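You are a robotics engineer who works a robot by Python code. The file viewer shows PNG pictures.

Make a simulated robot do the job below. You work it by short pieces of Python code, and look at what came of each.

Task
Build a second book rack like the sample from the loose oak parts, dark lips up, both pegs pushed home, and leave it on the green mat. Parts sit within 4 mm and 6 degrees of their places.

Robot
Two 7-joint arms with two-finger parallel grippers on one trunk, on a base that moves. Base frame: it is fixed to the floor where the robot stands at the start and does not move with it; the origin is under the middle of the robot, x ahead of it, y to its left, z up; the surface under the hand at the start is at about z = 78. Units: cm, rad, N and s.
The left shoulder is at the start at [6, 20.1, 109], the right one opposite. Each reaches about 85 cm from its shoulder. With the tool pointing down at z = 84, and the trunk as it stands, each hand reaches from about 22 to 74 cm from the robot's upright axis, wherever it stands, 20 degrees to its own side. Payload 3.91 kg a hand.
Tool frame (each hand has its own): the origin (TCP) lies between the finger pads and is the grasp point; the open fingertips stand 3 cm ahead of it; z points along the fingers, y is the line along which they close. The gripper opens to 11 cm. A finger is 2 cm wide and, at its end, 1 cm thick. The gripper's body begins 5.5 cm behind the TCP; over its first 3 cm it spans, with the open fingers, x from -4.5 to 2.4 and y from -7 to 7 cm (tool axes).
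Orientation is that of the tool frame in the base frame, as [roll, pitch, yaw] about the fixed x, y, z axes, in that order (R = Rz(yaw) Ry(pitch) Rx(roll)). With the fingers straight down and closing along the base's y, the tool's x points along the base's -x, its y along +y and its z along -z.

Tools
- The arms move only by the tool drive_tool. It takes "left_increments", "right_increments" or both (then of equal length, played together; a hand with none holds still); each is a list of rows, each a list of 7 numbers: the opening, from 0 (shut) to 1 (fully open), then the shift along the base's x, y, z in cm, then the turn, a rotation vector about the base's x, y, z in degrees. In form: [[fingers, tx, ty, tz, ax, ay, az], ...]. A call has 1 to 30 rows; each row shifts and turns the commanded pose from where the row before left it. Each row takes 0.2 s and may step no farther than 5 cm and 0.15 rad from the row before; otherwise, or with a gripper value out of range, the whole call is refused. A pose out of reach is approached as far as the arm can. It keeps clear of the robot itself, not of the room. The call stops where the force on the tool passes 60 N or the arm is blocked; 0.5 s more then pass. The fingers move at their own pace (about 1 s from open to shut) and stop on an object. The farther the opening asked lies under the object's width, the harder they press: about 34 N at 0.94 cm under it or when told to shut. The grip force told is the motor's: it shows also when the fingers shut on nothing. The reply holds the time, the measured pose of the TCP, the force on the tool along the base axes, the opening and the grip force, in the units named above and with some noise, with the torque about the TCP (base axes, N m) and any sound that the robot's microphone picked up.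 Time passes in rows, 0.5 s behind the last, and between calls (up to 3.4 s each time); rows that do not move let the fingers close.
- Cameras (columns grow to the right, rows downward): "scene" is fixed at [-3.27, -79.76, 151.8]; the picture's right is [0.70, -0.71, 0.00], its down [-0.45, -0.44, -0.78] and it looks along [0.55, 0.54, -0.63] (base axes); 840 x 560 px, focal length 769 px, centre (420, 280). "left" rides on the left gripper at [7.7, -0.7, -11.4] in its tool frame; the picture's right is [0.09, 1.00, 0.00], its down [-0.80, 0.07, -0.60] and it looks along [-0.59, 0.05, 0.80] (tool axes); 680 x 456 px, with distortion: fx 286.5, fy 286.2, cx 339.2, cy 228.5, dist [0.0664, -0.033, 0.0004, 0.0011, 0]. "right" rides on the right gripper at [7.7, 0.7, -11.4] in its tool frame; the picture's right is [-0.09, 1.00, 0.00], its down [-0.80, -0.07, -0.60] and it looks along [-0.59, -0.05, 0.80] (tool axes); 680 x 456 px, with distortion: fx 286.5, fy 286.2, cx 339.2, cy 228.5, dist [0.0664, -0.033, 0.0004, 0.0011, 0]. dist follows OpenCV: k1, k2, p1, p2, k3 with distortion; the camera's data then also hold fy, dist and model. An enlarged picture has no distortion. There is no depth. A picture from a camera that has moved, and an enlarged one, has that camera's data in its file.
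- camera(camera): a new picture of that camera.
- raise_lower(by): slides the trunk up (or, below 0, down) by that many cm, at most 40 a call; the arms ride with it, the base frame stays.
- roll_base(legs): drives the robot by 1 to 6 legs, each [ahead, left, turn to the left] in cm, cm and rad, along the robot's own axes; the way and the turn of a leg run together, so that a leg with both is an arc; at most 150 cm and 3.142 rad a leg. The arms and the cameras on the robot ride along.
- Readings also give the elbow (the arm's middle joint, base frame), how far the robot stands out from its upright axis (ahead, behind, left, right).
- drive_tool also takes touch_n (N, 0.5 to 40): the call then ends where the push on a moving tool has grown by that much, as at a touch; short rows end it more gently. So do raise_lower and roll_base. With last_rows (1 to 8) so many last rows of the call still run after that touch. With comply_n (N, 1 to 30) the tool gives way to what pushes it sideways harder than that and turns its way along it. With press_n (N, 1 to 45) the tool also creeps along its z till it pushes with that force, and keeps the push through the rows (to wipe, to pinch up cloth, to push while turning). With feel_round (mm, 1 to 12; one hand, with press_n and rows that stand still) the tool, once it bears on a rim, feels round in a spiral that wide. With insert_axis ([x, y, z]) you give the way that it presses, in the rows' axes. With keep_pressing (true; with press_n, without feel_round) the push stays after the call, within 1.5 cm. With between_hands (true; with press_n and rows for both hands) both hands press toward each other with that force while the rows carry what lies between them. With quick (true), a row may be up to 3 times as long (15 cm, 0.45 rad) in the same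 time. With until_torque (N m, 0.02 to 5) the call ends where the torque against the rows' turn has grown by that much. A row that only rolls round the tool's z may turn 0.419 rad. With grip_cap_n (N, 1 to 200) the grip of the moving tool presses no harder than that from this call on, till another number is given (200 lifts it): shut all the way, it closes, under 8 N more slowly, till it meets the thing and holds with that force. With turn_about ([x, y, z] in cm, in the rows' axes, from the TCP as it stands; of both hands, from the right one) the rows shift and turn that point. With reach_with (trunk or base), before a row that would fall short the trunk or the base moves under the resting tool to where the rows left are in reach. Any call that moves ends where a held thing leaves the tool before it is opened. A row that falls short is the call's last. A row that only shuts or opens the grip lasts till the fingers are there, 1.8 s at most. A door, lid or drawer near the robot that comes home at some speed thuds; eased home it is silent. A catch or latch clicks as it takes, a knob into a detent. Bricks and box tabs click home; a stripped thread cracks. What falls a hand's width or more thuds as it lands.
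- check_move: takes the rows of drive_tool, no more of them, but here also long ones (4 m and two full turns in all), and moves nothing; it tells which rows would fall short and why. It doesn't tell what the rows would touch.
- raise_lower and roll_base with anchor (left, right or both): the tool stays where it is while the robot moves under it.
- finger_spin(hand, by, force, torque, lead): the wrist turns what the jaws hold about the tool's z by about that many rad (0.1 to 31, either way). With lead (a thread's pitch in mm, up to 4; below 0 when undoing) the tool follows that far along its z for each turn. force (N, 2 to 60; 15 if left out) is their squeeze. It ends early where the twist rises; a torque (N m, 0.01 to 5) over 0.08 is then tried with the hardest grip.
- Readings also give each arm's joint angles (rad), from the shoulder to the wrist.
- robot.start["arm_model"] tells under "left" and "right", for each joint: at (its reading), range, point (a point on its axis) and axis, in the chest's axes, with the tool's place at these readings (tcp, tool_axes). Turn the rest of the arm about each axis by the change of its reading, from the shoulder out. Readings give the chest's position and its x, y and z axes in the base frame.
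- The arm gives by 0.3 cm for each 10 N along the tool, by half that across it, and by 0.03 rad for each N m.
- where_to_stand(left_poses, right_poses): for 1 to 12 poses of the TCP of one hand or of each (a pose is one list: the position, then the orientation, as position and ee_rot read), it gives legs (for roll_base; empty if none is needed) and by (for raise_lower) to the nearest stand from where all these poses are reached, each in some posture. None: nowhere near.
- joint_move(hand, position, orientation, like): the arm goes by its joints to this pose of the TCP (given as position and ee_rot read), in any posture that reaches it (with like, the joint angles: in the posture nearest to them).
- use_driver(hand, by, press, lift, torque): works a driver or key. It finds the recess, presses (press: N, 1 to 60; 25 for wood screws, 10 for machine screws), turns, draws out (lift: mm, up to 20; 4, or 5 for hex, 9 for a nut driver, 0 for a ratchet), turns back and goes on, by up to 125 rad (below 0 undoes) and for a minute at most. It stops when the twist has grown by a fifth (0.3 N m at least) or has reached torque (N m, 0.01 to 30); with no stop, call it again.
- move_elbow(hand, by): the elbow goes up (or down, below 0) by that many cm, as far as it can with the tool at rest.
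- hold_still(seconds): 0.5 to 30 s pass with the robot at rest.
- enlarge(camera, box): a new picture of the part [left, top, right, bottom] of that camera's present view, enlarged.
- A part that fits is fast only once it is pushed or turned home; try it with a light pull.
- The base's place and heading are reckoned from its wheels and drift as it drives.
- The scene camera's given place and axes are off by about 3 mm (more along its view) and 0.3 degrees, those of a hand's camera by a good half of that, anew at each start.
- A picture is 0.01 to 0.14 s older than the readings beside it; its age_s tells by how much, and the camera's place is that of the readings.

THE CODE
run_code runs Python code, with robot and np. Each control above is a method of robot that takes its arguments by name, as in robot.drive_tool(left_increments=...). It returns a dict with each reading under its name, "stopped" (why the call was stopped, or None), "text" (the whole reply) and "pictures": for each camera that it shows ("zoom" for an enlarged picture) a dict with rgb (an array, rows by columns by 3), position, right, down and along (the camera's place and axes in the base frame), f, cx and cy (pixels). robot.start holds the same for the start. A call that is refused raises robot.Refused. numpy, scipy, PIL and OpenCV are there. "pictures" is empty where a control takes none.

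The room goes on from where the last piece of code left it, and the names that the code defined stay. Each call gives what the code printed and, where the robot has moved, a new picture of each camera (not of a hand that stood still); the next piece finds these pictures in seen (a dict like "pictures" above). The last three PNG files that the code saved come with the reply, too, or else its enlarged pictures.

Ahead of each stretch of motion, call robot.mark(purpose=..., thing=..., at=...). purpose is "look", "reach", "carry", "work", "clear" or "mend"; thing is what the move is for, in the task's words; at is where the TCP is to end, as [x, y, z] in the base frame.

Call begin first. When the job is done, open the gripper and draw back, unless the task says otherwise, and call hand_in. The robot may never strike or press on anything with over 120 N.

Request:
begin()

```text
The code runs in /workdir/runs/start0.
t: 0.0
left_position: [44.6, 1.33, 104.63]
left_ee_rot: [3.141, -0.002, 3.14]
left_wrist_force: [-0.6, -0.2, -0.3]
left_ft_torque: [-0.04, -0.01, 0.0]
left_grip_width: 10.99
left_grasp_force: 0.0
left_joint angles: [-0.62, 0.627, -0.11, 1.587, -0.264, 1.124, 0.661]
left_elbow: [21.96, 18.68, 138.75]
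right_position: [40.33, -32.04, 105.47]
right_ee_rot: [3.141, -0.002, -3.141]
right_wrist_force: [0.3, 0.1, 0.8]
right_ft_torque: [0.02, 0.02, -0.03]
right_grip_width: 11.0
right_grasp_force: 0.1
right_joint angles: [0.504, 0.195, 0.403, 1.824, -0.469, 1.141, 0.089]
right_elbow: [11.43, -34.59, 139.06]
trunk travel left (down, up): [-53.4, 5.6]
robot x, y, heading: [-0.16, -0.25, -0.001]
stands out: [49.9, 28.7, 29.7, 41.1]
chest position: [0.18, -0.11, 108.98]
chest axes: [[1.0, 0.0, -0.0017], [0.0, 1.0, 0.0008], [0.0017, -0.0008, 1.0]]
at 0 s; pictures: scene, right, left
```

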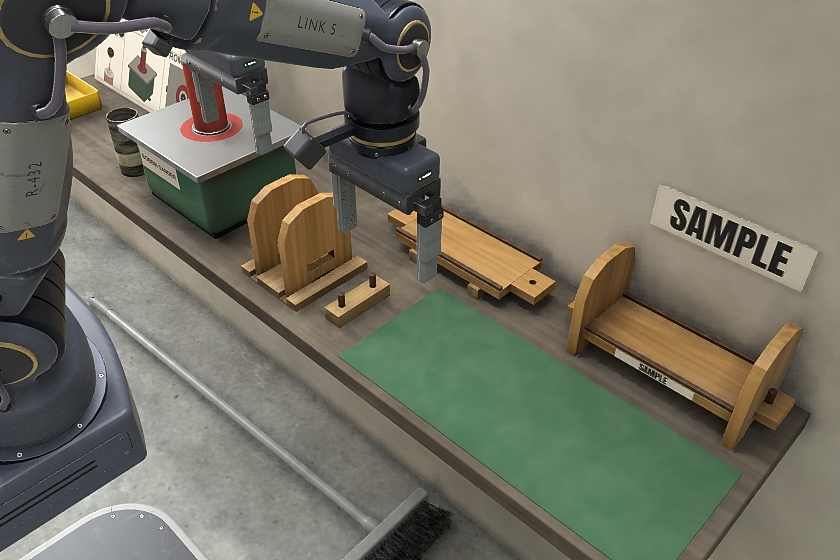

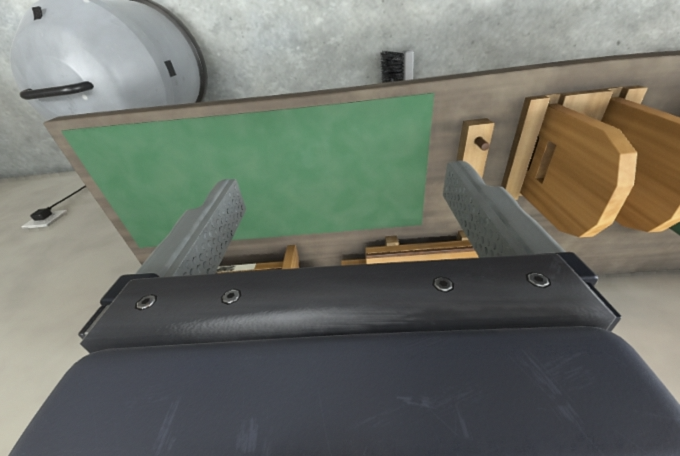

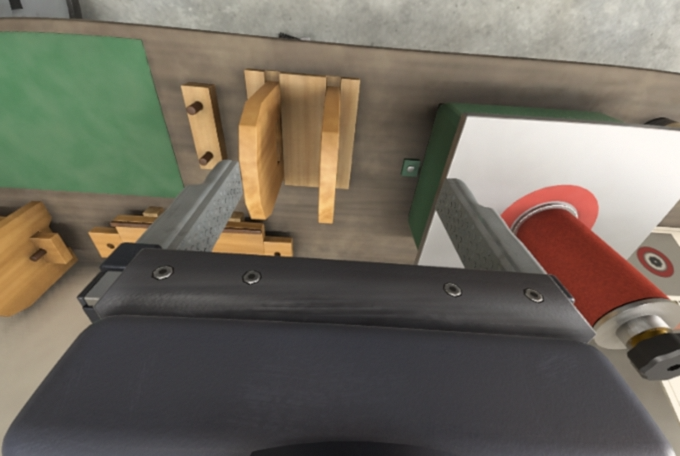

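```python
from PIL import Image
import pickle
print(robot.start.keys())
print(robot.start['arm_model'])
for k,v in robot.start['pictures'].items():
    print(k,{a:b for a,b in v.items() if a!='rgb'})
Z={}
def zoom(cam,box,name):
    r=robot.enlarge(camera=cam,box=box)
    p=r['pictures']['zoom']
    Z[name]=p
    Image.fromarray(p['rgb']).save(name+'.png')
    print(name,p['rgb'].shape,{a:b for a,b in p.items() if a!='rgb'})
    return p
zoom('scene',[550,220,820,460],'s_sample')
zoom('scene',[370,180,570,320],'s_shelf')
zoom('scene',[220,160,410,340],'s_ends')
```

```text
dict_keys(['stopped', 'text', 't', 'left_position', 'left_ee_rot', 'left_wrist_force', 'left_ft_torque', 'left_grip_width', 'left_grasp_force', 'left_joint angles', 'left_elbow', 'right_position', 'right_ee_rot', 'right_wrist_force', 'right_ft_torque', 'right_grip_width', 'right_grasp_force', 'right_joint angles', 'right_elbow', 'trunk travel left (down, up)', 'robot x, y, heading', 'stands out', 'chest position', 'chest axes', 'pictures', 'arm_model'])
{'left': {'at': [-0.61959, 0.62745, -0.1103, 1.58616, -0.26337, 1.12347, 0.66183], 'range': [[-2.25147, 2.25147], [-1.46608, 2.05949], [-2.56563, 2.56563], [0.03491, 2.6529], [-2.86234, 2.86234], [-2.00713, 2.00713], [-3.00197, 3.00197]], 'point': [[5.84, 14.7, -15.1], [5.82, 20.23, 0.02], [10.65, 19.8, 8.92], [21.92, 18.81, 29.7], [29.03, 13.27, 25.4], [44.15, 1.51, 16.27], [44.16, 1.51, 9.27]], 'axis': [[-0.0016, 0.3437, 0.9391], [0.5812, 0.7645, -0.2788], [-0.4764, 0.0419, -0.8782], [0.505, 0.8307, -0.2343], [-0.7123, 0.5544, 0.4303], [0.6145, 0.7889, 0.0008], [-0.0024, 0.0009, 1.0]], 'slides': [False, False, False, False, False, False, False], 'tcp': [44.19, 1.49, -4.23], 'tool_axes': [[-1.0, 0.0, -0.0024], [0.0, 1.0, -0.0009], [0.0024, -0.0009, -1.0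]]}, 'right': {'at': [0.50405, 0.19548, 0.40282, 1.82404, -0.46914, 1.14092, 0.08988], 'range': [[-2.25147, 2.25147], [-1.46608, 2.05949], [-2.56563, 2.56563], [0.03491, 2.6529], [-2.86234, 2.86234], [-2.00713, 2.00713], [-3.00197, 3.00197]], 'point': [[5.84, -14.55, -15.07], [5.82, -20.05, 0.05], [7.53, -24.35, 9.07], [11.52, -34.38, 30.13], [20.57, -33.57, 25.99], [39.8, -31.85, 17.19], [39.81, -31.85, 10.19]], 'axis': [[0.0016, 0.3422, -0.9397], [0.4825, 0.8228, 0.3004], [0.1686, -0.4238, 0.8899], [0.1069, 0.9054, 0.4109], [0.9064, 0.0811, -0.4146], [-0.0894, 0.996, -0.0007], [0.0024, -0.0004, -1.0]], 'slides': [False, False, False, False, False, False, False], 'tcp': [39.84, -31.86, -3.31], 'tool_axes': [[-1.0, 0.0002, -0.0024], [0.0002, 1.0, -0.0004], [0.0024, -0.0004, -1.0]]}}
scene {'position': array([ -3.27, -79.76, 151.8 ]), 'right': array([ 0.7009, -0.7132,  0.    ]), 'down': array([-0.4492, -0.4414, -0.7768]), 'along': array([ 0.554 ,  0.5444, -0.6298]), 'f': 769.3, 'cx': 420.0, 'cy': 280.0, 'age_s': 0.105}
right {'position': array([ 32.4 , -31.44, 116.84]), 'right': array([8.730e-02, 9.962e-01, 4.000e-04]), 'down': array([ 0.8017, -0.0705,  0.5935]), 'along': array([ 0.5913, -0.0515, -0.8048]), 'f': 286.5, 'cx': 339.2, 'cy': 228.5, 'fy': 286.2, 'dist': array([ 0.0664, -0.033 ,  0.0004,  0.0011,  0.    ]), 'model': 'radial', 'age_s': 0.036}
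left {'position': array([ 36.9 ,   0.62, 116.1 ]), 'right': array([-0.0885,  0.9961,  0.0012]), 'down': array([0.802 , 0.0706, 0.5931]), 'along': array([ 0.5907,  0.0535, -0.8051]), 'f': 286.5, 'cx': 339.2, 'cy': 228.5, 'fy': 286.2, 'dist': array([ 0.0664, -0.033 ,  0.0004,  0.0011,  0.    ]), 'model': 'radial', 'age_s': 0.051}
s_sample (560, 840, 3) {'position': array([ -3.27, -79.76, 151.8 ]), 'right': array([ 0.7009, -0.7132,  0.    ]), 'down': array([-0.4492, -0.4414, -0.7768]), 'along': array([ 0.554 ,  0.5444, -0.6298]), 'f': 1795.0, 'cx': -140.0, 'cy': 140.0, 'age_s': 0.105}
s_shelf (560, 840, 3) {'position': array([ -3.27, -79.76, 151.8 ]), 'right': array([ 0.7009, -0.7132,  0.    ]), 'down': array([-0.4492, -0.4414, -0.7768]), 'along': array([ 0.554 ,  0.5444, -0.6298]), 'f': 3077.2, 'cx': 220.0, 'cy': 400.0, 'age_s': 0.105}
s_ends (560, 840, 3) {'position': array([ -3.27, -79.76, 151.8 ]), 'right': array([ 0.7009, -0.7132,  0.    ]), 'down': array([-0.4492, -0.4414, -0.7768]), 'along': array([ 0.554 ,  0.5444, -0.6298]), 'f': 2393.4, 'cx': 746.7, 'cy': 373.3, 'age_s': 0.105}
at 0 s; pictures: s_sample.png, s_shelf.png, s_ends.png
```

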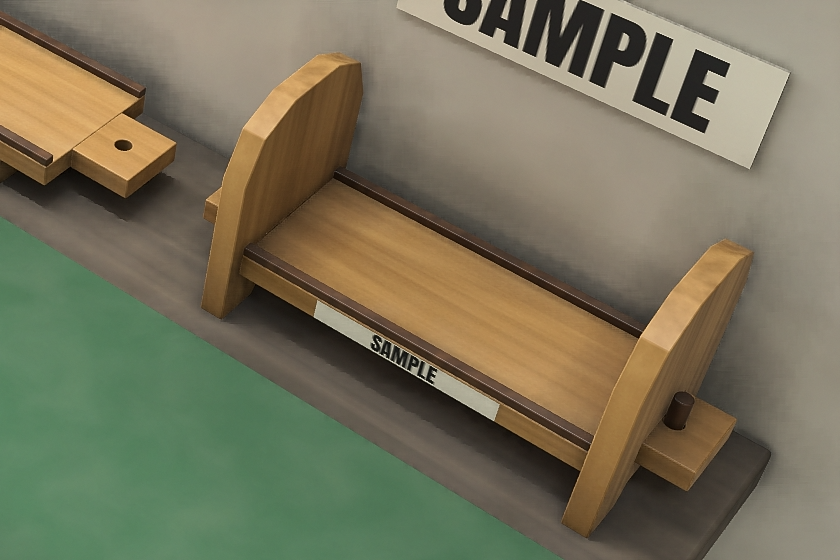

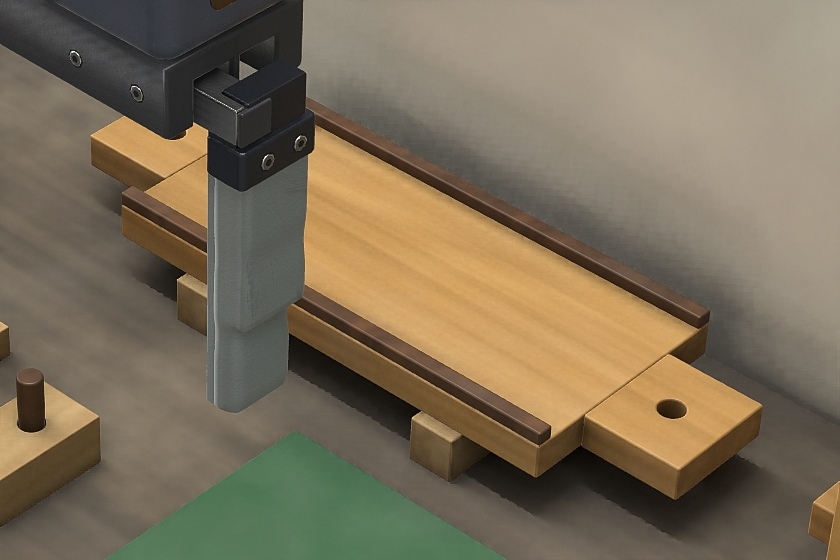

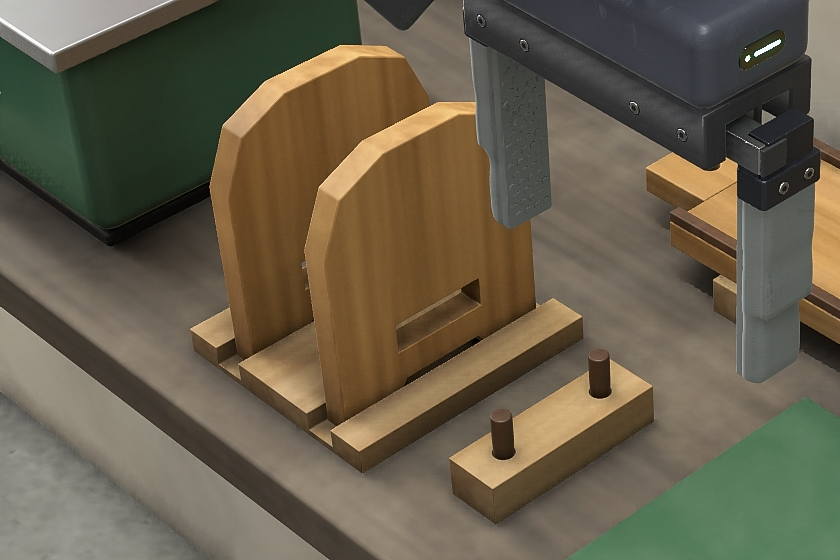

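```python
zoom('left',[170,50,380,240],'l_ends')
zoom('right',[440,70,680,250],'r_ends')
zoom('left',[0,170,310,330],'l_shelf')
```

```text
l_ends (455, 680, 3) {'position': array([ 36.9 ,   0.62, 116.1 ]), 'right': array([-0.0885,  0.9961,  0.0012]), 'down': array([0.802 , 0.0706, 0.5931]), 'along': array([ 0.5907,  0.0535, -0.8051]), 'f': 699.5, 'cx': 493.3, 'cy': 427.4, 'age_s': 0.051}
r_ends (455, 680, 3) {'position': array([ 32.4 , -31.44, 116.84]), 'right': array([8.730e-02, 9.962e-01, 4.000e-04]), 'down': array([ 0.8017, -0.0705,  0.5935]), 'along': array([ 0.5913, -0.0515, -0.8048]), 'f': 738.4, 'cx': -215.4, 'cy': 400.4, 'age_s': 0.036}
l_shelf (455, 680, 3) {'position': array([ 36.9 ,   0.62, 116.1 ]), 'right': array([-0.0885,  0.9961,  0.0012]), 'down': array([0.802 , 0.0706, 0.5931]), 'along': array([ 0.5907,  0.0535, -0.8051]), 'f': 643.8, 'cx': 745.1, 'cy': 180.0, 'age_s': 0.051}
at 0 s; pictures: l_ends.png, r_ends.png, l_shelf.png
```

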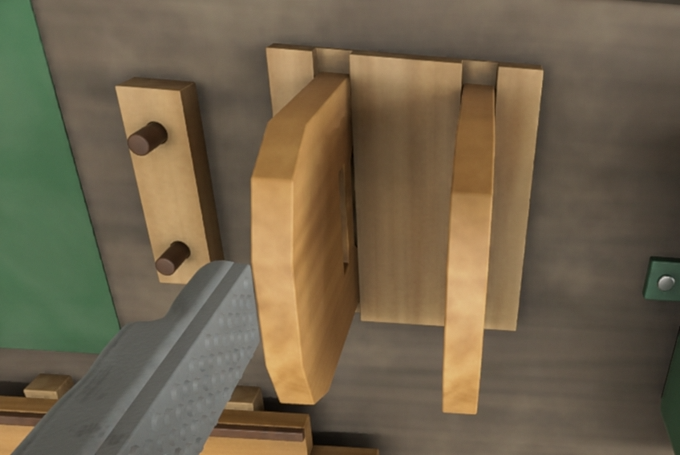

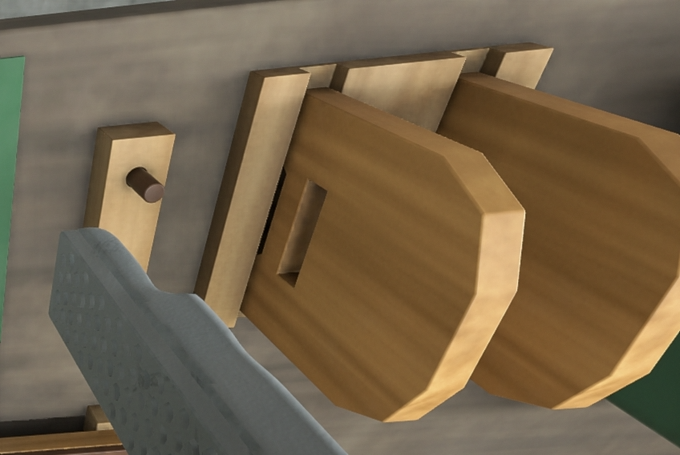

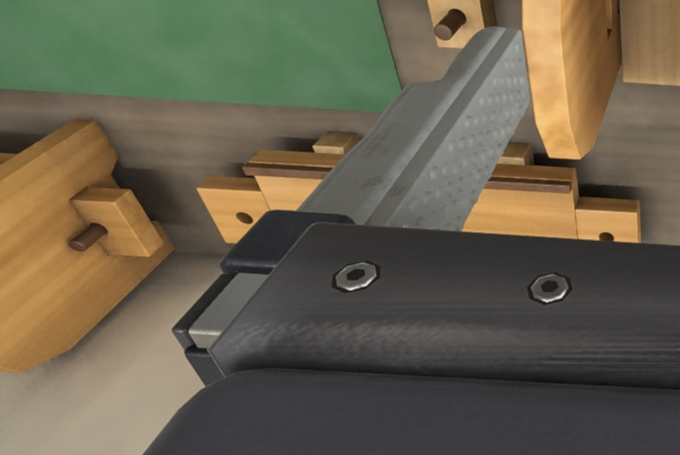

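```python
zoom('scene',[690,310,830,460],'s_sampleR')
zoom('scene',[280,240,400,330],'s_pegs')
zoom('scene',[455,235,575,315],'s_tenon')
```

```text
s_sampleR (560, 840, 3) {'position': array([ -3.27, -79.76, 151.8 ]), 'right': array([ 0.7009, -0.7132,  0.    ]), 'down': array([-0.4492, -0.4414, -0.7768]), 'along': array([ 0.554 ,  0.5444, -0.6298]), 'f': 2872.0, 'cx': -728.0, 'cy': -112.0, 'age_s': 0.105}
s_pegs (560, 840, 3) {'position': array([ -3.27, -79.76, 151.8 ]), 'right': array([ 0.7009, -0.7132,  0.    ]), 'down': array([-0.4492, -0.4414, -0.7768]), 'along': array([ 0.554 ,  0.5444, -0.6298]), 'f': 4786.7, 'cx': 917.8, 'cy': 248.9, 'age_s': 0.105}
s_tenon (560, 840, 3) {'position': array([ -3.27, -79.76, 151.8 ]), 'right': array([ 0.7009, -0.7132,  0.    ]), 'down': array([-0.4492, -0.4414, -0.7768]), 'along': array([ 0.554 ,  0.5444, -0.6298]), 'f': 5385.1, 'cx': -245.0, 'cy': 315.0, 'age_s': 0.105}
at 0 s; pictures: s_sampleR.png, s_pegs.png, s_tenon.png
```

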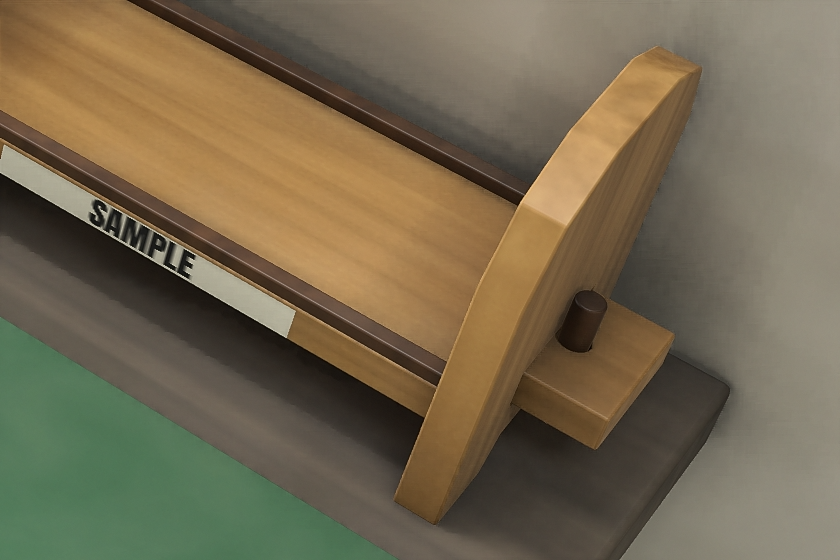

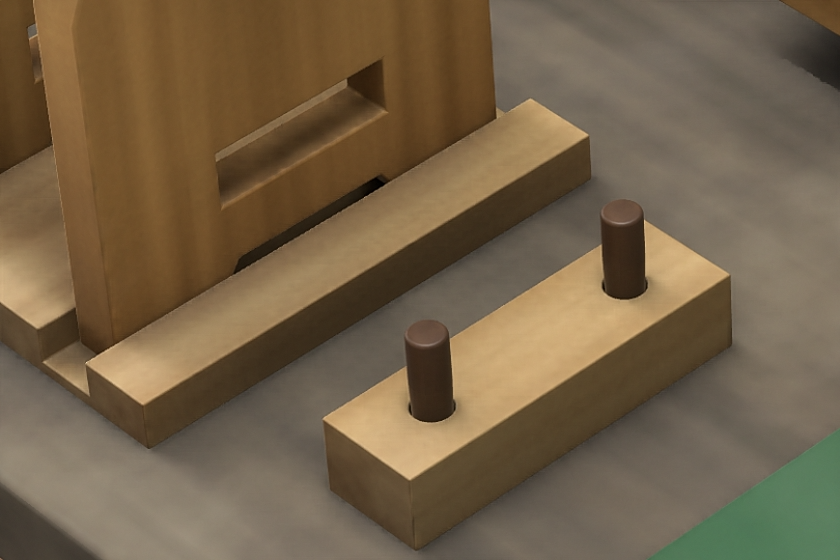

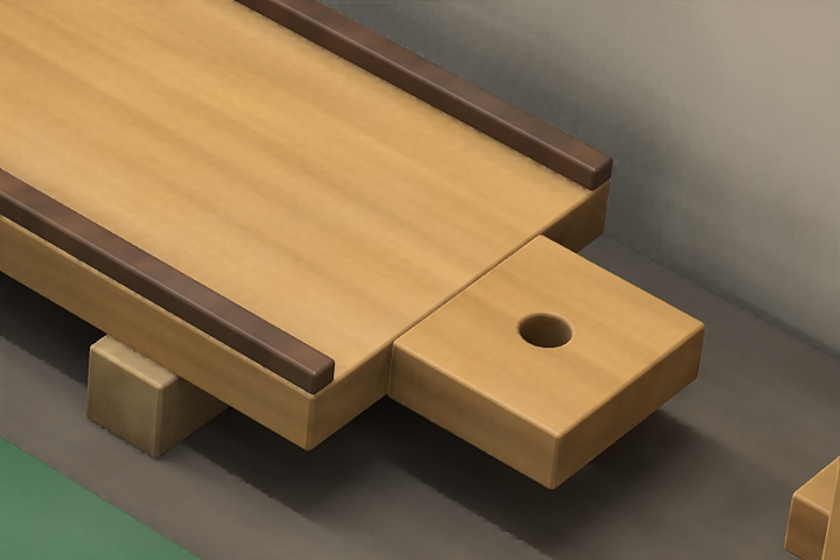

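```python
import cv2
from scipy.spatial.transform import Rotation as Rot
np.set_printoptions(precision=2,suppress=True,linewidth=150)
for k,v in robot.start['pictures'].items(): Z[k+'0']=v
def ray(p,uv):
    if isinstance(p,str): p=Z[p]
    u,v=uv
    if 'dist' in p:
        K=np.array([[p['f'],0,p['cx']],[0,p['fy'],p['cy']],[0,0,1]])
        x,y=cv2.undistortPoints(np.array([[[u,v]]],float),K,np.array(p['dist']))[0,0]
    else:
        x,y=(u-p['cx'])/p['f'],(v-p['cy'])/p['f']
    d=np.array(p['along'])+x*np.array(p['right'])+y*np.array(p['down'])
    return np.array(p['position'],float),d/np.linalg.norm(d)
def onz(p,uv,z):
    o,d=ray(p,uv); return o+d*(z-o[2])/d[2]
def onplane(p,uv,p0,n):
    o,d=ray(p,uv); return o+d*np.dot(np.array(p0)-o,n)/np.dot(d,n)
def tri(*obs):
    A=np.zeros((3,3));b=np.zeros(3);R=[]
    for p,uv in obs:
        o,d=ray(p,uv);M=np.eye(3)-np.outer(d,d);A+=M;b+=M@o;R.append((o,M))
    x=np.linalg.solve(A,b)
    return x,np.array([np.linalg.norm(M@(x-o)) for o,M in R])
def proj(p,X):
    if isinstance(p,str): p=Z[p]
    X=np.atleast_2d(X)-p['position']
    c=np.stack([X@p['right'],X@p['down'],X@p['along']],1)
    if 'dist' in p:
        K=np.array([[p['f'],0,p['cx']],[0,p['fy'],p['cy']],[0,0,1]])
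        return cv2.projectPoints(c,np.zeros(3),np.zeros(3),K,np.array(p['dist']))[0][:,0]
    return np.stack([p['cx']+p['f']*c[:,0]/c[:,2],p['cy']+p['f']*c[:,1]/c[:,2]],1)
print('peg1 top',tri(('s_pegs',(427,333)),('l_ends',(139,144)),('r_ends',(153,192))))
print('peg2 top',tri(('s_pegs',(622,211)),('l_ends',(165,266))))
print('mat corner near',tri(('scene0',(339,356)),('left0',(141,40)),('right0',(434,94))))
print('mat corner far',tri(('s_shelf',(297,431)),('right0',(422,225))))
print('mat corner far R',tri(('scene0',(741,475)),('right0',(140,247))))
print('mat corner near R',onz('right0',(63,131),78))
print('stand corner',tri(('s_pegs',(146,404)),('l_ends',(267,48)),('r_ends',(264,77))))
print('block corner',tri(('s_pegs',(412,481)),('l_ends',(116,86)),('r_ends',(112,141))))
print('block corner',tri(('s_pegs',(324,420)),('l_ends',(181,91)),('r_ends',(175,134))))
print('end1 top corner a',tri(('s_ends',(337,199)),('l_ends',(252,178)),('r_ends',(483,213))))
print('end1 top corner b',tri(('s_ends',(319,186)),('l_ends',(293,179)),('r_ends',(525,211))))
print('mortise',tri(('s_pegs',(216,154)),('r_ends',(327,190))),tri(('s_pegs',(220,210)),('r_ends',(308,178))))
print('mortise',tri(('s_pegs',(383,58)),('r_ends',(295,288))),tri(('s_pegs',(386,112)),('r_ends',(276,273))))
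print('tenon R corner',tri(('s_tenon',(556,437)),('l_shelf',(197,187))))
print('tenon R hole',tri(('s_tenon',(545,330)),('l_shelf',(244,217))))
print('tenon L corner',tri(('s_shelf',(91,136)),('l_shelf',(640,212))))
```

```text
peg1 top (array([ 46.95, -14.84,  82.89]), array([0.47, 0.26, 0.37]))
peg2 top (array([ 52.96, -14.61,  83.07]), array([0.36, 0.36]))
mat corner near (array([ 41.37, -20.45,  78.76]), array([0.35, 0.25, 0.28]))
mat corner far (array([ 60.64, -20.63,  79.51]), array([0.29, 0.29]))
mat corner far R (array([ 61.33, -67.85,  78.8 ]), array([0.06, 0.06]))
mat corner near R [ 41.88 -68.7   78.  ]
stand corner (array([42.93, -9.42, 80.03]), array([0.44, 0.24, 0.39]))
block corner (array([ 45.04, -16.34,  80.72]), array([0.41, 0.24, 0.33]))
block corner (array([ 44.98, -13.37,  80.73]), array([0.42, 0.24, 0.34]))
end1 top corner a (array([45.08, -7.07, 91.72]), array([0.46, 0.17, 0.39]))
end1 top corner b (array([45.07, -5.68, 91.74]), array([0.49, 0.26, 0.33]))
mortise (array([45.94, -9.33, 86.05]), array([0.05, 0.05])) (array([46.1 , -9.02, 84.18]), array([0.04, 0.04]))
mortise (array([50.76, -9.25, 86.07]), array([0.17, 0.17])) (array([50.67, -9.36, 84.63]), array([0.13, 0.13]))
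tenon R corner (array([ 66.25, -33.62,  81.86]), array([0.35, 0.35]))
tenon R hole (array([ 68.67, -31.43,  81.92]), array([0.39, 0.39]))
tenon L corner (array([65.91, -4.12, 81.95]), array([0.48, 0.48]))
at 0 s; pictures: none, as the robot has not moved
```

```python
def zoom(cam,box,name,save=True):
    r=robot.enlarge(camera=cam,box=box)
    p=r['pictures']['zoom']; p['cam']=cam
    Z[name]=p
    if save: Image.fromarray(p['rgb']).save(name+'.png')
    return p
zoom('scene',[235,165,375,258],'s_endtop')
zoom('scene',[232,225,372,318],'s_endbot')
zoom('scene',[320,170,480,290],'s_rgrip')
```

```text
at 0 s; pictures: s_endtop.png, s_endbot.png, s_rgrip.png
```

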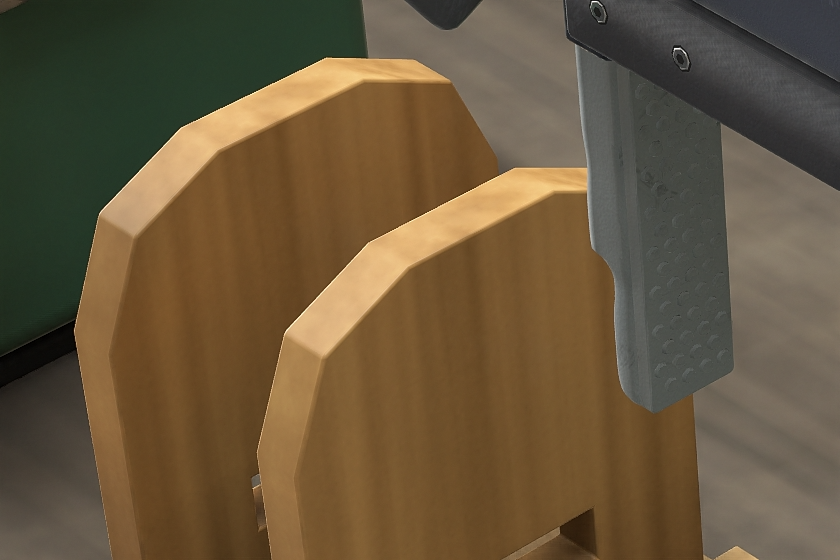

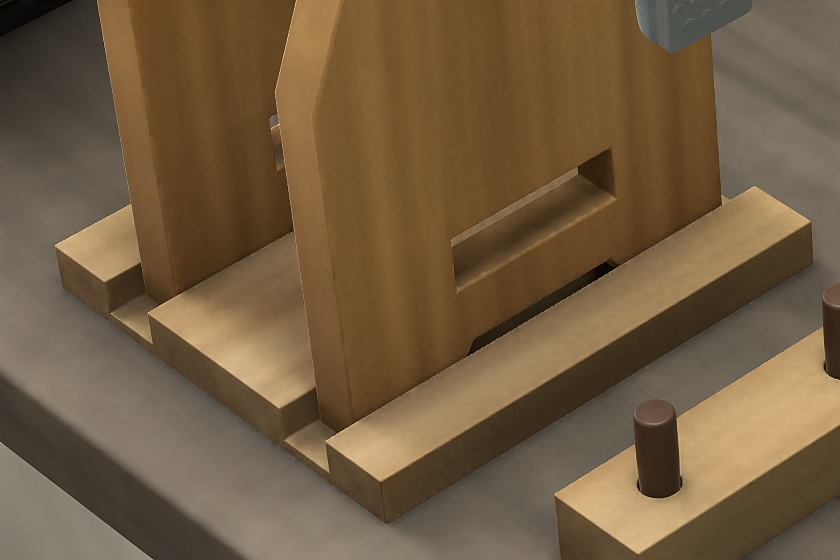

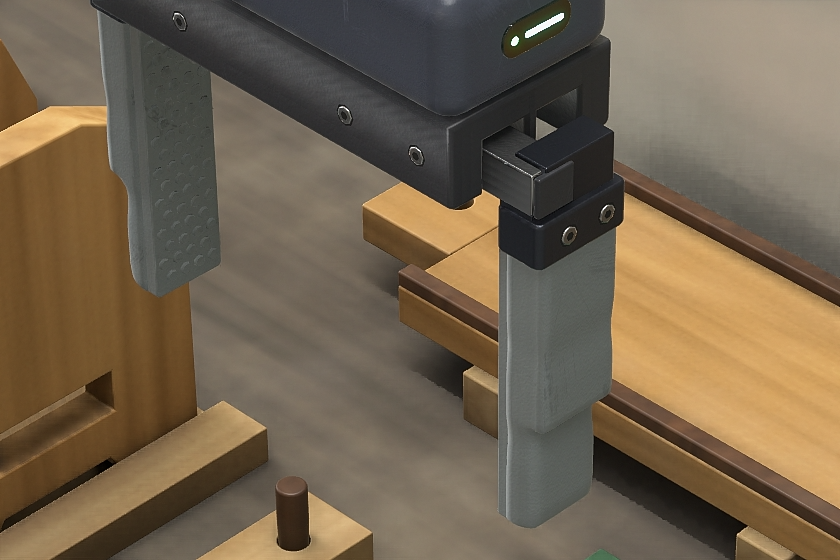

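```python
zoom('left',[0,190,120,290],'l_sample')
zoom('scene',[260,0,480,290],'s_rhand')
zoom('scene',[120,10,330,170],'s_lhand')
```

```text
at 0 s; pictures: l_sample.png, s_rhand.png, s_lhand.png
```

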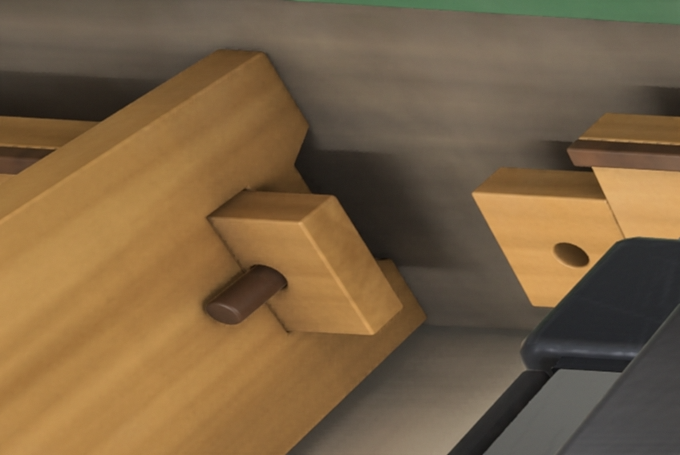

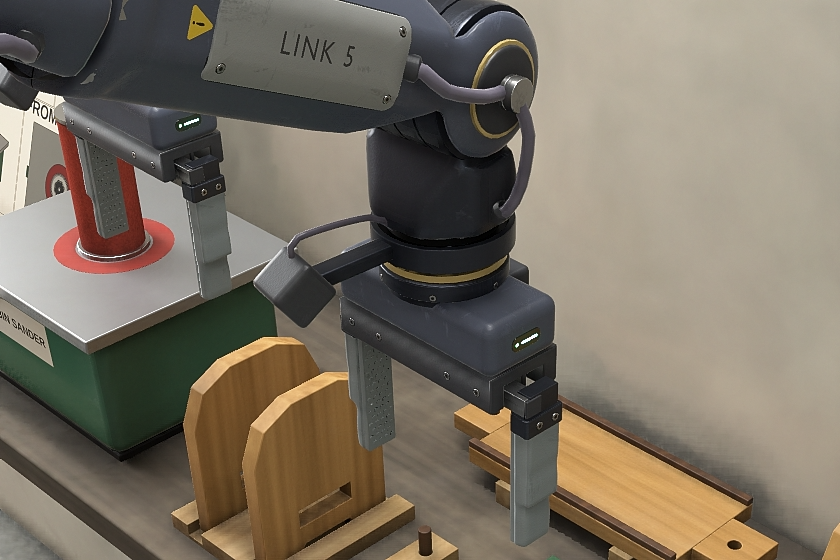

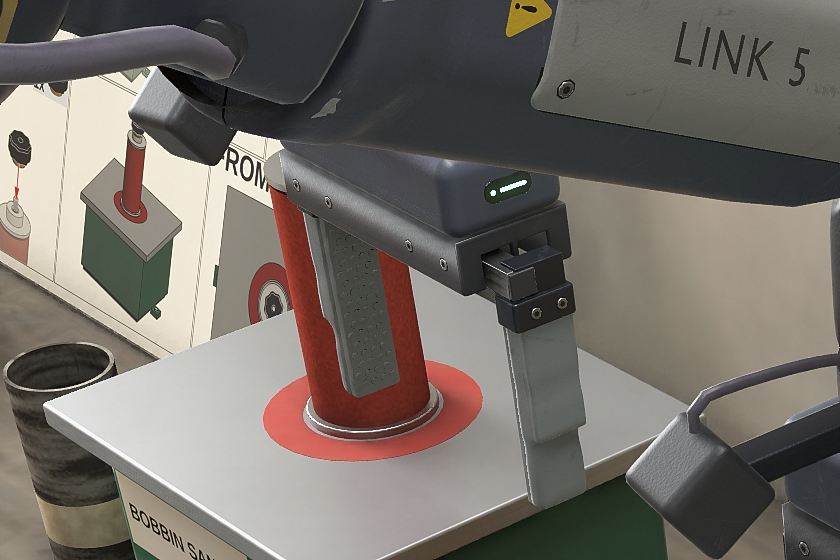

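```python
from scipy.optimize import least_squares
for n in ['s_sample','s_shelf','s_ends','s_sampleR','s_pegs','s_tenon','scene0']: Z[n]['cam']='scene'
for n in ['l_ends','l_shelf','left0']: Z[n]['cam']='left'
for n in ['r_ends','right0']: Z[n]['cam']='right'
def corr(p,c):
    if isinstance(p,str): p=Z[p]
    q=dict(p); M=np.stack([p['right'],p['down'],p['along']],1)
    U,_,Vt=np.linalg.svd(M); M=U@Vt
    q['position']=np.array(p['position'])+M@np.array(c[:3])
    M2=M@Rot.from_rotvec(np.radians(c[3:6])).as_matrix()
    q['right'],q['down'],q['along']=M2.T
    return q
P0=dict(W=6,T=1.5,h1=10,w2=4.6,h2=12.5,w3=2,H=14,mw=2.6,mz0=3.5,mz1=5.2,
 Bx=49.5,By=-6.3,Bz=78.5,Byaw=0,Broll=0,Ax=49.3,Ay=0.5,Ayaw=0,Aroll=0,
 L=10.5,SW=4.8,ST=1.5,TL=4.5,TW=2.5,HL=2.1,lip=0.6,Sx=68.5,Sy=-19,Sz=81.7,Syaw=0,
 Mx=68.5,My=-53,Myaw=0,zt=78.3,pegh=2.2,gap=0.0)
def rz(a): return Rot.from_euler('z',a,degrees=True).as_matrix()
def rx(a): return Rot.from_euler('x',a,degrees=True).as_matrix()
def ry(a): return Rot.from_euler('y',a,degrees=True).as_matrix()
def ploc(P,n,sx,sy):
    a,c={'b':(P['W'],0),'1':(P['W'],P['h1']),'2':(P['w2'],P['h2']),'3':(P['w3'],P['H']),'m0':(P['mw'],P['mz0']),'m1':(P['mw'],P['mz1'])}[n]
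    return np.array([sx*a,sy*P['T']/2,c])
def sloc(P,n,sx,sy):
    L=P['L']
    return np.array({'bt':(sx*P['SW'],sy*L,0),'bb':(sx*P['SW'],sy*L,-P['ST']),'lo':(sx*P['SW'],sy*L,P['lip']),'li':(sx*(P['SW']-P['lip']),sy*L,P['lip']),
      'tt':(sx*P['TW'],sy*(L+P['TL']),0),'tb':(sx*P['TW'],sy*(L+P['TL']),-P['ST']),'rt':(sx*P['TW'],sy*L,0),'rb':(sx*P['TW'],sy*L,-P['ST']),
      'h':(0,sy*(L+P['HL']),0),'p':(0,sy*(L+P['HL']),P['pegh'])}[n])
def pt(P,o,n,sx,sy):
    if o in 'AB': return np.array([P[o+'x'],P[o+'y'],P['Bz']])+rz(P[o+'yaw'])@rx(P[o+'roll'])@ploc(P,n,sx,sy)
    if o=='S': return np.array([P['Sx'],P['Sy'],P['Sz']])+rz(P['Syaw'])@sloc(P,n,sx,sy)
    c=np.array([P['Mx'],P['My'],P['zt']]);R=rz(P['Myaw'])
    if o=='MS': return c+R@(sloc(P,n,sx,sy)+[0,0,(P['mz0']+P['mz1']+P['ST'])/2])
    s=1 if o=='ML' else -1
    return c+R@(ploc(P,n,sx,sy)+[0,s*(P['L']+P['T']/2+P['gap']),0])
OBS=[('s_endtop','B','1',-1,-1,295,477),('s_endtop','B','1',-1,1,258,454),('s_endtop','B','2',-1,-1,323,360),('s_endtop','B','2',-1,1,286,333),
('s_endtop','B','3',-1,-1,409,268),('s_endtop','B','3',-1,1,371,241),('s_endtop','B','3',1,-1,554,192),('s_endtop','B','3',1,1,516,168),
('s_endtop','A','1',-1,-1,110,353),('s_endtop','A','1',-1,1,75,329),('s_endtop','A','2',-1,-1,135,238),('s_endtop','A','2',-1,1,100,213),
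('s_endtop','A','3',-1,-1,219,152),('s_endtop','A','3',-1,1,183,127),('s_endtop','A','3',1,-1,363,81),('s_endtop','A','3',1,1,327,58),('s_endtop','A','2',1,-1,452,82),('s_endtop','A','2',1,1,415,60),
('s_endbot','B','m1',-1,-1,451,239),('s_endbot','B','m0',-1,-1,456,294),('s_endbot','B','m1',1,-1,612,147),('s_endbot','B','m0',1,-1,616,199),
('l_ends','B','2',-1,-1,252,178),('l_ends','B','2',-1,1,293,179),('l_ends','B','2',1,-1,281,403),('l_ends','B','2',1,1,314,404),('l_ends','B','1',-1,-1,268,124),
('l_ends','A','2',-1,-1,452,192),('l_ends','A','2',-1,1,492,194),('l_ends','A','2',1,-1,443,412),('l_ends','A','2',1,1,477,414),
('r_ends','B','2',-1,-1,483,213),('r_ends','B','2',-1,1,525,211),('r_ends','B','1',-1,1,484,153),('r_ends','B','3',-1,-1,473,293),('r_ends','B','3',-1,1,518,290),('r_ends','B','2',1,-1,383,421),('r_ends','B','2',1,1,417,419),('r_ends','B','1',1,-1,337,405),
('r_ends','B','m1',-1,-1,327,190),('r_ends','B','m0',-1,-1,308,178),('r_ends','B','m1',1,-1,295,288),('r_ends','B','m0',1,-1,276,273),('r_ends','A','2',1,-1,553,408),('r_ends','A','2',1,1,589,406),
('s_tenon','S','tt',-1,-1,556,437),('s_tenon','S','tb',-1,-1,553,491),('s_tenon','S','tt',1,-1,705,324),('s_tenon','S','tb',1,-1,700,377),('s_tenon','S','rt',-1,-1,392,343),('s_tenon','S','rb',-1,-1,389,397),('s_tenon','S','rt',1,-1,541,234),
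('s_tenon','S','bt',-1,-1,312,397),('s_tenon','S','bb',-1,-1,309,451),('s_tenon','S','bt',1,-1,610,181),('s_tenon','S','bb',1,-1,604,233),('s_tenon','S','lo',1,-1,613,158),('s_tenon','S','lo',-1,-1,314,376),('s_tenon','S','h',0,-1,545,330),
('s_rgrip','S','tt',-1,1,362,204),('s_rgrip','S','tb',-1,1,363,240),('s_rgrip','S','bt',-1,1,399,286),('s_rgrip','S','bb',-1,1,399,321),('s_rgrip','S','lo',-1,1,399,272),
('l_sample','S','tt',-1,-1,472,192),('l_sample','S','tb',-1,-1,497,168),('l_sample','S','tt',1,-1,532,305),('l_sample','S','h',0,-1,571,254),('l_sample','S','bb',-1,-1,605,114),('l_sample','S','lo',-1,-1,567,149),
('l_shelf','S','tt',-1,1,640,212),('l_shelf','S','tb',-1,1,640,200),('l_shelf','S','bb',-1,1,577,168),('l_shelf','S','h',0,1,606,238),
('l_sample','MS','tt',-1,1,301,222),('l_sample','MS','tb',-1,1,334,195),('l_sample','MS','tt',1,1,373,336),('l_sample','MS','tb',1,1,403,307),('l_sample','MS','p',0,1,221,311),('l_sample','MS','h',0,1,268,278),('l_sample','ML','b',-1,1,265,53),('l_sample','ML','b',-1,-1,220,49),('l_sample','ML','b',1,1,427,318),
('s_sampleR','MS','tt',-1,-1,610,422),('s_sampleR','MS','tb',-1,-1,598,450),('s_sampleR','MS','tt',1,-1,675,334),('s_sampleR','MS','p',0,-1,590,301),('s_sampleR','MR','b',-1,-1,436,525),('s_sampleR','MR','b',-1,1,394,501),('s_sampleR','MR','2',-1,-1,566,226),('s_sampleR','MR','2',-1,1,521,204),('s_sampleR','MR','2',1,-1,702,67),('s_sampleR','MR','2',1,1,659,46),
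('s_sample','ML','b',-1,-1,221,319),('s_sample','ML','b',-1,1,201,307),('s_sample','ML','2',-1,-1,266,139),('s_sample','ML','2',-1,1,244,127),('s_sample','ML','2',1,-1,361,62)]
FREE={'peg1':[('s_pegs',(427,333)),('l_ends',(139,144)),('r_ends',(153,192))],'peg2':[('s_pegs',(622,211)),('l_ends',(165,266))],
'mat1':[('scene0',(339,356)),('left0',(141,40)),('r_ends',(25,56))],'mat2':[('s_shelf',(297,431)),('right0',(422,225))],'mat3':[('scene0',(741,475)),('right0',(140,247))],
'st1':[('s_pegs',(146,404)),('l_ends',(267,48)),('r_ends',(264,77))],'st2':[('s_endbot',(55,246)),('l_ends',(543,69)),('r_ends',(554,48))],
'bl1':[('s_pegs',(412,481)),('l_ends',(116,86)),('r_ends',(112,141))],'bl2':[('s_pegs',(324,420)),('l_ends',(181,91)),('r_ends',(175,134))],'bl3':[('s_pegs',(730,274)),('l_ends',(160,282))],
'bl1b':[('s_pegs',(416,551)),('r_ends',(98,128))],'st1b':[('s_pegs',(150,449)),('r_ends',(250,71))]}
keys=list(P0); fk=list(FREE)
def unpack(x):
    P=dict(zip(keys,x)); n=len(keys)
    C={'scene':x[n:n+6],'left':x[n+6:n+12],'right':x[n+12:n+18]}
    F=dict(zip(fk,x[n+18:].reshape(-1,3))); return P,C,F
def res(x):
    P,C,F=unpack(x); r=[]; cams={n:corr(Z[n],C[Z[n]['cam']]) for n in Z}
    for im,o,n,sx,sy,u,v in OBS: r+=list((proj(cams[im],pt(P,o,n,sx,sy))[0]-[u,v])/1.2)
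    for k in fk:
        for im,uv in FREE[k]: r+=list((proj(cams[im],F[k])[0]-uv)/1.2)
    r+=list(C['scene']/[.3,.3,.5,.3,.3,.3])+list(C['left']/[.17,.17,.25,.2,.2,.2])+list(C['right']/[.17,.17,.25,.2,.2,.2])
    r+=[(F['bl1b'][2]-P['zt'])/.03,(F['st1b'][2]-P['zt'])/.03,P['gap']/.03,(F['mat1'][2]-F['mat2'][2])/.03,(F['mat1'][2]-F['mat3'][2])/.03,(F['bl1'][2]-F['bl3'][2])/.02]
    return np.array(r)
x0=np.r_[[P0[k] for k in keys],np.zeros(18),np.concatenate([tri(*FREE[k])[0] for k in fk])]
s=least_squares(res,x0,loss='soft_l1')
P,C,F=unpack(s.x); sd=np.sqrt(np.diag(np.linalg.inv(s.jac.T@s.jac)))
print({k:(round(P[k],2),round(sd[i],2)) for i,k in enumerate(keys)}); print(C); print(F)
r=res(s.x); print(np.sqrt(np.mean(r**2)))
for i,o in enumerate(OBS):
    if np.hypot(*r[2*i:2*i+2])>2: print(o,r[2*i:2*i+2])
```

```text
{'W': (np.float64(5.95), np.float64(0.04)), 'T': (np.float64(1.42), np.float64(0.02)), 'h1': (np.float64(10.06), np.float64(0.07)), 'w2': (np.float64(4.78), np.float64(0.03)), 'h2': (np.float64(12.79), np.float64(0.08)), 'w3': (np.float64(2.17), np.float64(0.02)), 'H': (np.float64(14.01), np.float64(0.09)), 'mw': (np.float64(2.57), np.float64(0.02)), 'mz0': (np.float64(2.9), np.float64(0.04)), 'mz1': (np.float64(4.56), np.float64(0.05)), 'Bx': (np.float64(49.79), np.float64(0.19)), 'By': (np.float64(-6.32), np.float64(0.16)), 'Bz': (np.float64(78.47), np.float64(0.28)), 'Byaw': (np.float64(0.66), np.float64(0.2)), 'Broll': (np.float64(0.26), np.float64(0.2)), 'Ax': (np.float64(49.69), np.float64(0.19)), 'Ay': (np.float64(0.85), np.float64(0.22)), 'Ayaw': (np.float64(0.7), np.float64(0.24)), 'Aroll': (np.float64(0.92), np.float64(0.6)), 'L': (np.float64(10.5), np.float64(0.06)), 'SW': (np.float64(4.95), np.float64(0.03)), 'ST': (np.float64(1.42), np.float64(0.02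)), 'TL': (np.float64(4.3), np.float64(0.03)), 'TW': (np.float64(2.48), np.float64(0.02)), 'HL': (np.float64(2.03), np.float64(0.03)), 'lip': (np.float64(0.6), np.float64(0.03)), 'Sx': (np.float64(68.45), np.float64(0.27)), 'Sy': (np.float64(-19.11), np.float64(0.16)), 'Sz': (np.float64(81.5), np.float64(0.27)), 'Syaw': (np.float64(0.76), np.float64(0.14)), 'Mx': (np.float64(69.73), np.float64(0.28)), 'My': (np.float64(-53.65), np.float64(0.24)), 'Myaw': (np.float64(0.73), np.float64(0.16)), 'zt': (np.float64(78.06), np.float64(0.29)), 'pegh': (np.float64(1.79), np.float64(0.05)), 'gap': (np.float64(0.07), np.float64(0.02))}
{'scene': array([ 0.  , -0.02, -0.23, -0.43, -0.07, -0.18]), 'left': array([-0.04, -0.02, -0.09, -0.04, -0.01,  0.04]), 'right': array([ 0.06,  0.01,  0.14,  0.12, -0.01,  0.05])}
{'peg1': array([ 46.88, -14.91,  82.45]), 'peg2': array([ 52.88, -14.83,  82.48]), 'mat1': array([ 41.19, -20.5 ,  78.21]), 'mat2': array([ 61.14, -20.3 ,  78.21]), 'mat3': array([ 61.42, -68.14,  78.21]), 'st1': array([42.87, -9.44, 79.47]), 'st2': array([42.62,  3.5 , 79.51]), 'bl1': array([ 44.95, -16.44,  80.24]), 'bl2': array([ 44.91, -13.44,  80.2 ]), 'bl3': array([ 54.89, -16.26,  80.24]), 'bl1b': array([ 44.95, -16.36,  78.06]), 'st1b': array([42.87, -9.38, 78.06])}
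0.7064000175568995
('s_endtop', 'B', '1', -1, 1, 258, 454) [ 0.11 -2.35]
('r_ends', 'B', '3', -1, -1, 473, 293) [2.42 0.41]
('s_tenon', 'S', 'tt', -1, -1, 556, 437) [2.52 0.22]
('s_tenon', 'S', 'rb', -1, -1, 389, 397) [-2.69 -1.86]
('s_tenon', 'S', 'bt', -1, -1, 312, 397) [1.68 1.17]
('l_sample', 'S', 'tb', -1, -1, 497, 168) [ 2.3  -1.26]
('l_shelf', 'S', 'tt', -1, 1, 640, 212) [-2.28  0.71]
('l_sample', 'MS', 'p', 0, 1, 221, 311) [0.84 2.08]
at 0 s; pictures: none, as the robot has not moved
```

```python
def cz(n): return corr(Z[n],C[Z[n]['cam']])
print('wall',onz(cz('s_sampleR'),(730,388),78.06),onz(cz('l_sample'),(445,326),78.06),onz(cz('l_sample'),(520,333),78.06),onz(cz('s_tenon'),(830,360),78.06))
print('sander near corner',tri((cz('s_rhand'),(87,343)),(cz('left0'),(467,116))))
zz=tri((cz('s_rhand'),(87,343)),(cz('left0'),(467,116)))[0][2]
print(onz(cz('left0'),(421,262),zz), onz(cz('s_rhand'),(114,245),zz))
print('table edge',onz(cz('scene0'),(300,337),78.06),onz(cz('left0'),(400,50),78.06))
def Rof(r,h): return Rot.from_euler('xyz',r[h+'_ee_rot']).as_matrix()
R0=np.diag([-1.,1,-1])
last=robot.start
AM=robot.start['arm_model']
def fk_(h,q,r=None):
    r=r or last
    m=AM[h]; Rm=np.eye(3); t=np.zeros(3); pts=[]
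    for i in range(7):
        p=np.array(m['point'][i]);a=np.array(m['axis'][i]);a/=np.linalg.norm(a)
        pts.append(Rm@p+t)
        Ri=Rot.from_rotvec(a*(q[i]-m['at'][i])).as_matrix()
        t=Rm@(p-Ri@p)+t; Rm=Rm@Ri
    cp=np.array(r['chest position']);CA=np.array(r['chest axes']).T
    return cp+CA@(Rm@m['tcp']+t),CA@Rm@np.array(m['tool_axes']).T,cp+np.array(pts)@CA.T
def ik(h,p,R,q0=None):
    q0=np.array(q0 if q0 is not None else last[h+'_joint angles']); rg=np.array(AM[h]['range'])
    def f(q):
        a,B,_=fk_(h,q); return np.r_[a-p,30*Rot.from_matrix(B@R.T).as_rotvec(),0.05*(q-q0)]
    s=least_squares(f,np.clip(q0,rg[:,0]+.01,rg[:,1]-.01),bounds=(rg[:,0],rg[:,1])); return s.x,np.linalg.norm(s.fun[:6]),fk_(h,s.x)[2][3]
print('R shelf',ik('right',[68.45,-18,81.8],rz(90.7)@R0))
print('R shelf up',ik('right',[68.45,-18,90],rz(90.7)@R0))
print('R mat',ik('right',[50,-37,83],rz(90)@R0))
print('R mat2',ik('right',[50,-39,83],rz(-90)@R0))
print('L panel',ik('left',[46.5,-6.3,89],ry(-45)@R0))
print('L panelA',ik('left',[46.5,0.8,89],ry(-45)@R0))
print('L panel mat',ik('left',[46.5,-26.8,89],ry(-45)@R0))
Rp=rx(-30)@rz(90)@R0; print(Rp)
print('L peg',ik('left',[47,-13,84],Rp))
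print('L peg mat',ik('left',[50,-23.6,86],Rp))
def row(h,p,R,g=1):
    return [g]+list(np.array(p)-last[h+'_position'])+list(np.degrees(Rot.from_matrix(R@Rof(last,h).T).as_rotvec()))
print(robot.check_move(right_increments=[row('right',[68.45,-18,90],rz(90.7)@R0),[1,0,0,-8.2,0,0,0]])['text'])
print(robot.check_move(right_increments=[row('right',[50,-37,83],rz(90)@R0,.9),[.9,0,0,0,0,0,0]],left_increments=[row('left',[46.5,-6.3,89],ry(-45)@R0,.15),[.15,0,-20.5,0,0,0,0]])['text'])
print(robot.check_move(right_increments=[row('right',[50,-39,83],rz(-90)@R0,.9),[.9,0,0,0,0,0,0]],left_increments=[row('left',[46.5,-6.3,89],ry(-45)@R0,.15),[.15,0,-20.5,0,0,0,0]])['text'])
print(robot.check_move(right_increments=[row('right',[50,-39,83],rz(-90)@R0,.9),[.9,0,0,0,0,0,0]],left_increments=[row('left',[47,-13,84],Rp,.15),[.15,3,-10.6,2,0,0,0]])['text'])
```

```text
wall [ 76.18 -69.98  78.06] [ 75.9  -41.05  78.06] [ 76.03 -38.32  78.06] [ 75.66 -34.24  78.06]
sander near corner (array([42.65, 11.57, 91.55]), array([0.01, 0.01]))
[58.92 12.08 91.55] [52.86 23.31 91.55]
table edge [ 39.98 -13.79  78.06] [39.57  7.66 78.06]
R shelf (array([ 0.09,  1.45,  0.37,  0.52, -0.76,  1.26, -1.36]), np.float64(0.000926031100886139), array([ 39.42, -24.46, 111.72]))
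R shelf up (array([ 0.06,  1.31,  0.39,  0.56, -0.74,  1.38, -1.35]), np.float64(0.000849089331610137), array([ 38.62, -24.96, 116.44]))
R mat (array([ 0.68,  0.9 ,  0.46,  1.51, -0.94,  0.89, -1.32]), np.float64(0.0002317261910269415), array([ 26.51, -43.02, 123.13]))
R mat2 (array([ 0.31,  0.85, -0.17,  1.47, -0.3 ,  0.7 ,  1.38]), np.float64(0.00022819060910680581), array([ 30.18, -35.12, 127.28]))
L panel (array([-0.56,  1.07,  0.2 ,  1.92, -1.99,  0.92,  2.37]), np.float64(0.0006184046726962801), array([ 31.25,  10.93, 129.5 ]))
L panelA (array([-1.26,  1.25, -0.82,  2.08,  0.19, -0.29,  0.69]), np.float64(0.00031384319171090774), array([ 15.75,  -4.91, 129.52]))
L panel mat (array([-1.36,  1.52, -0.61,  1.19, -0.44,  0.56,  1.55]), np.float64(0.00026794539874200275), array([ 13.02, -10.29, 121.96]))
[[-0.   -1.    0.  ]
 [-0.87  0.   -0.5 ]
 [ 0.5  -0.   -0.87]]
L peg (array([-0.49,  1.17, -0.08,  1.5 ,  0.54,  0.45,  1.54]), np.float64(0.00012752531590034977), array([ 33.54,  10.97, 126.33]))
L peg mat (array([-0.65,  1.35, -0.11,  1.09,  0.43,  0.64,  1.86]), np.float64(0.00019831680248398104), array([ 32.22,   3.84, 122.78]))
every row is in reach
every row is in reach
every row is in reach
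every row is in reach
at 0 s; pictures: scene
```

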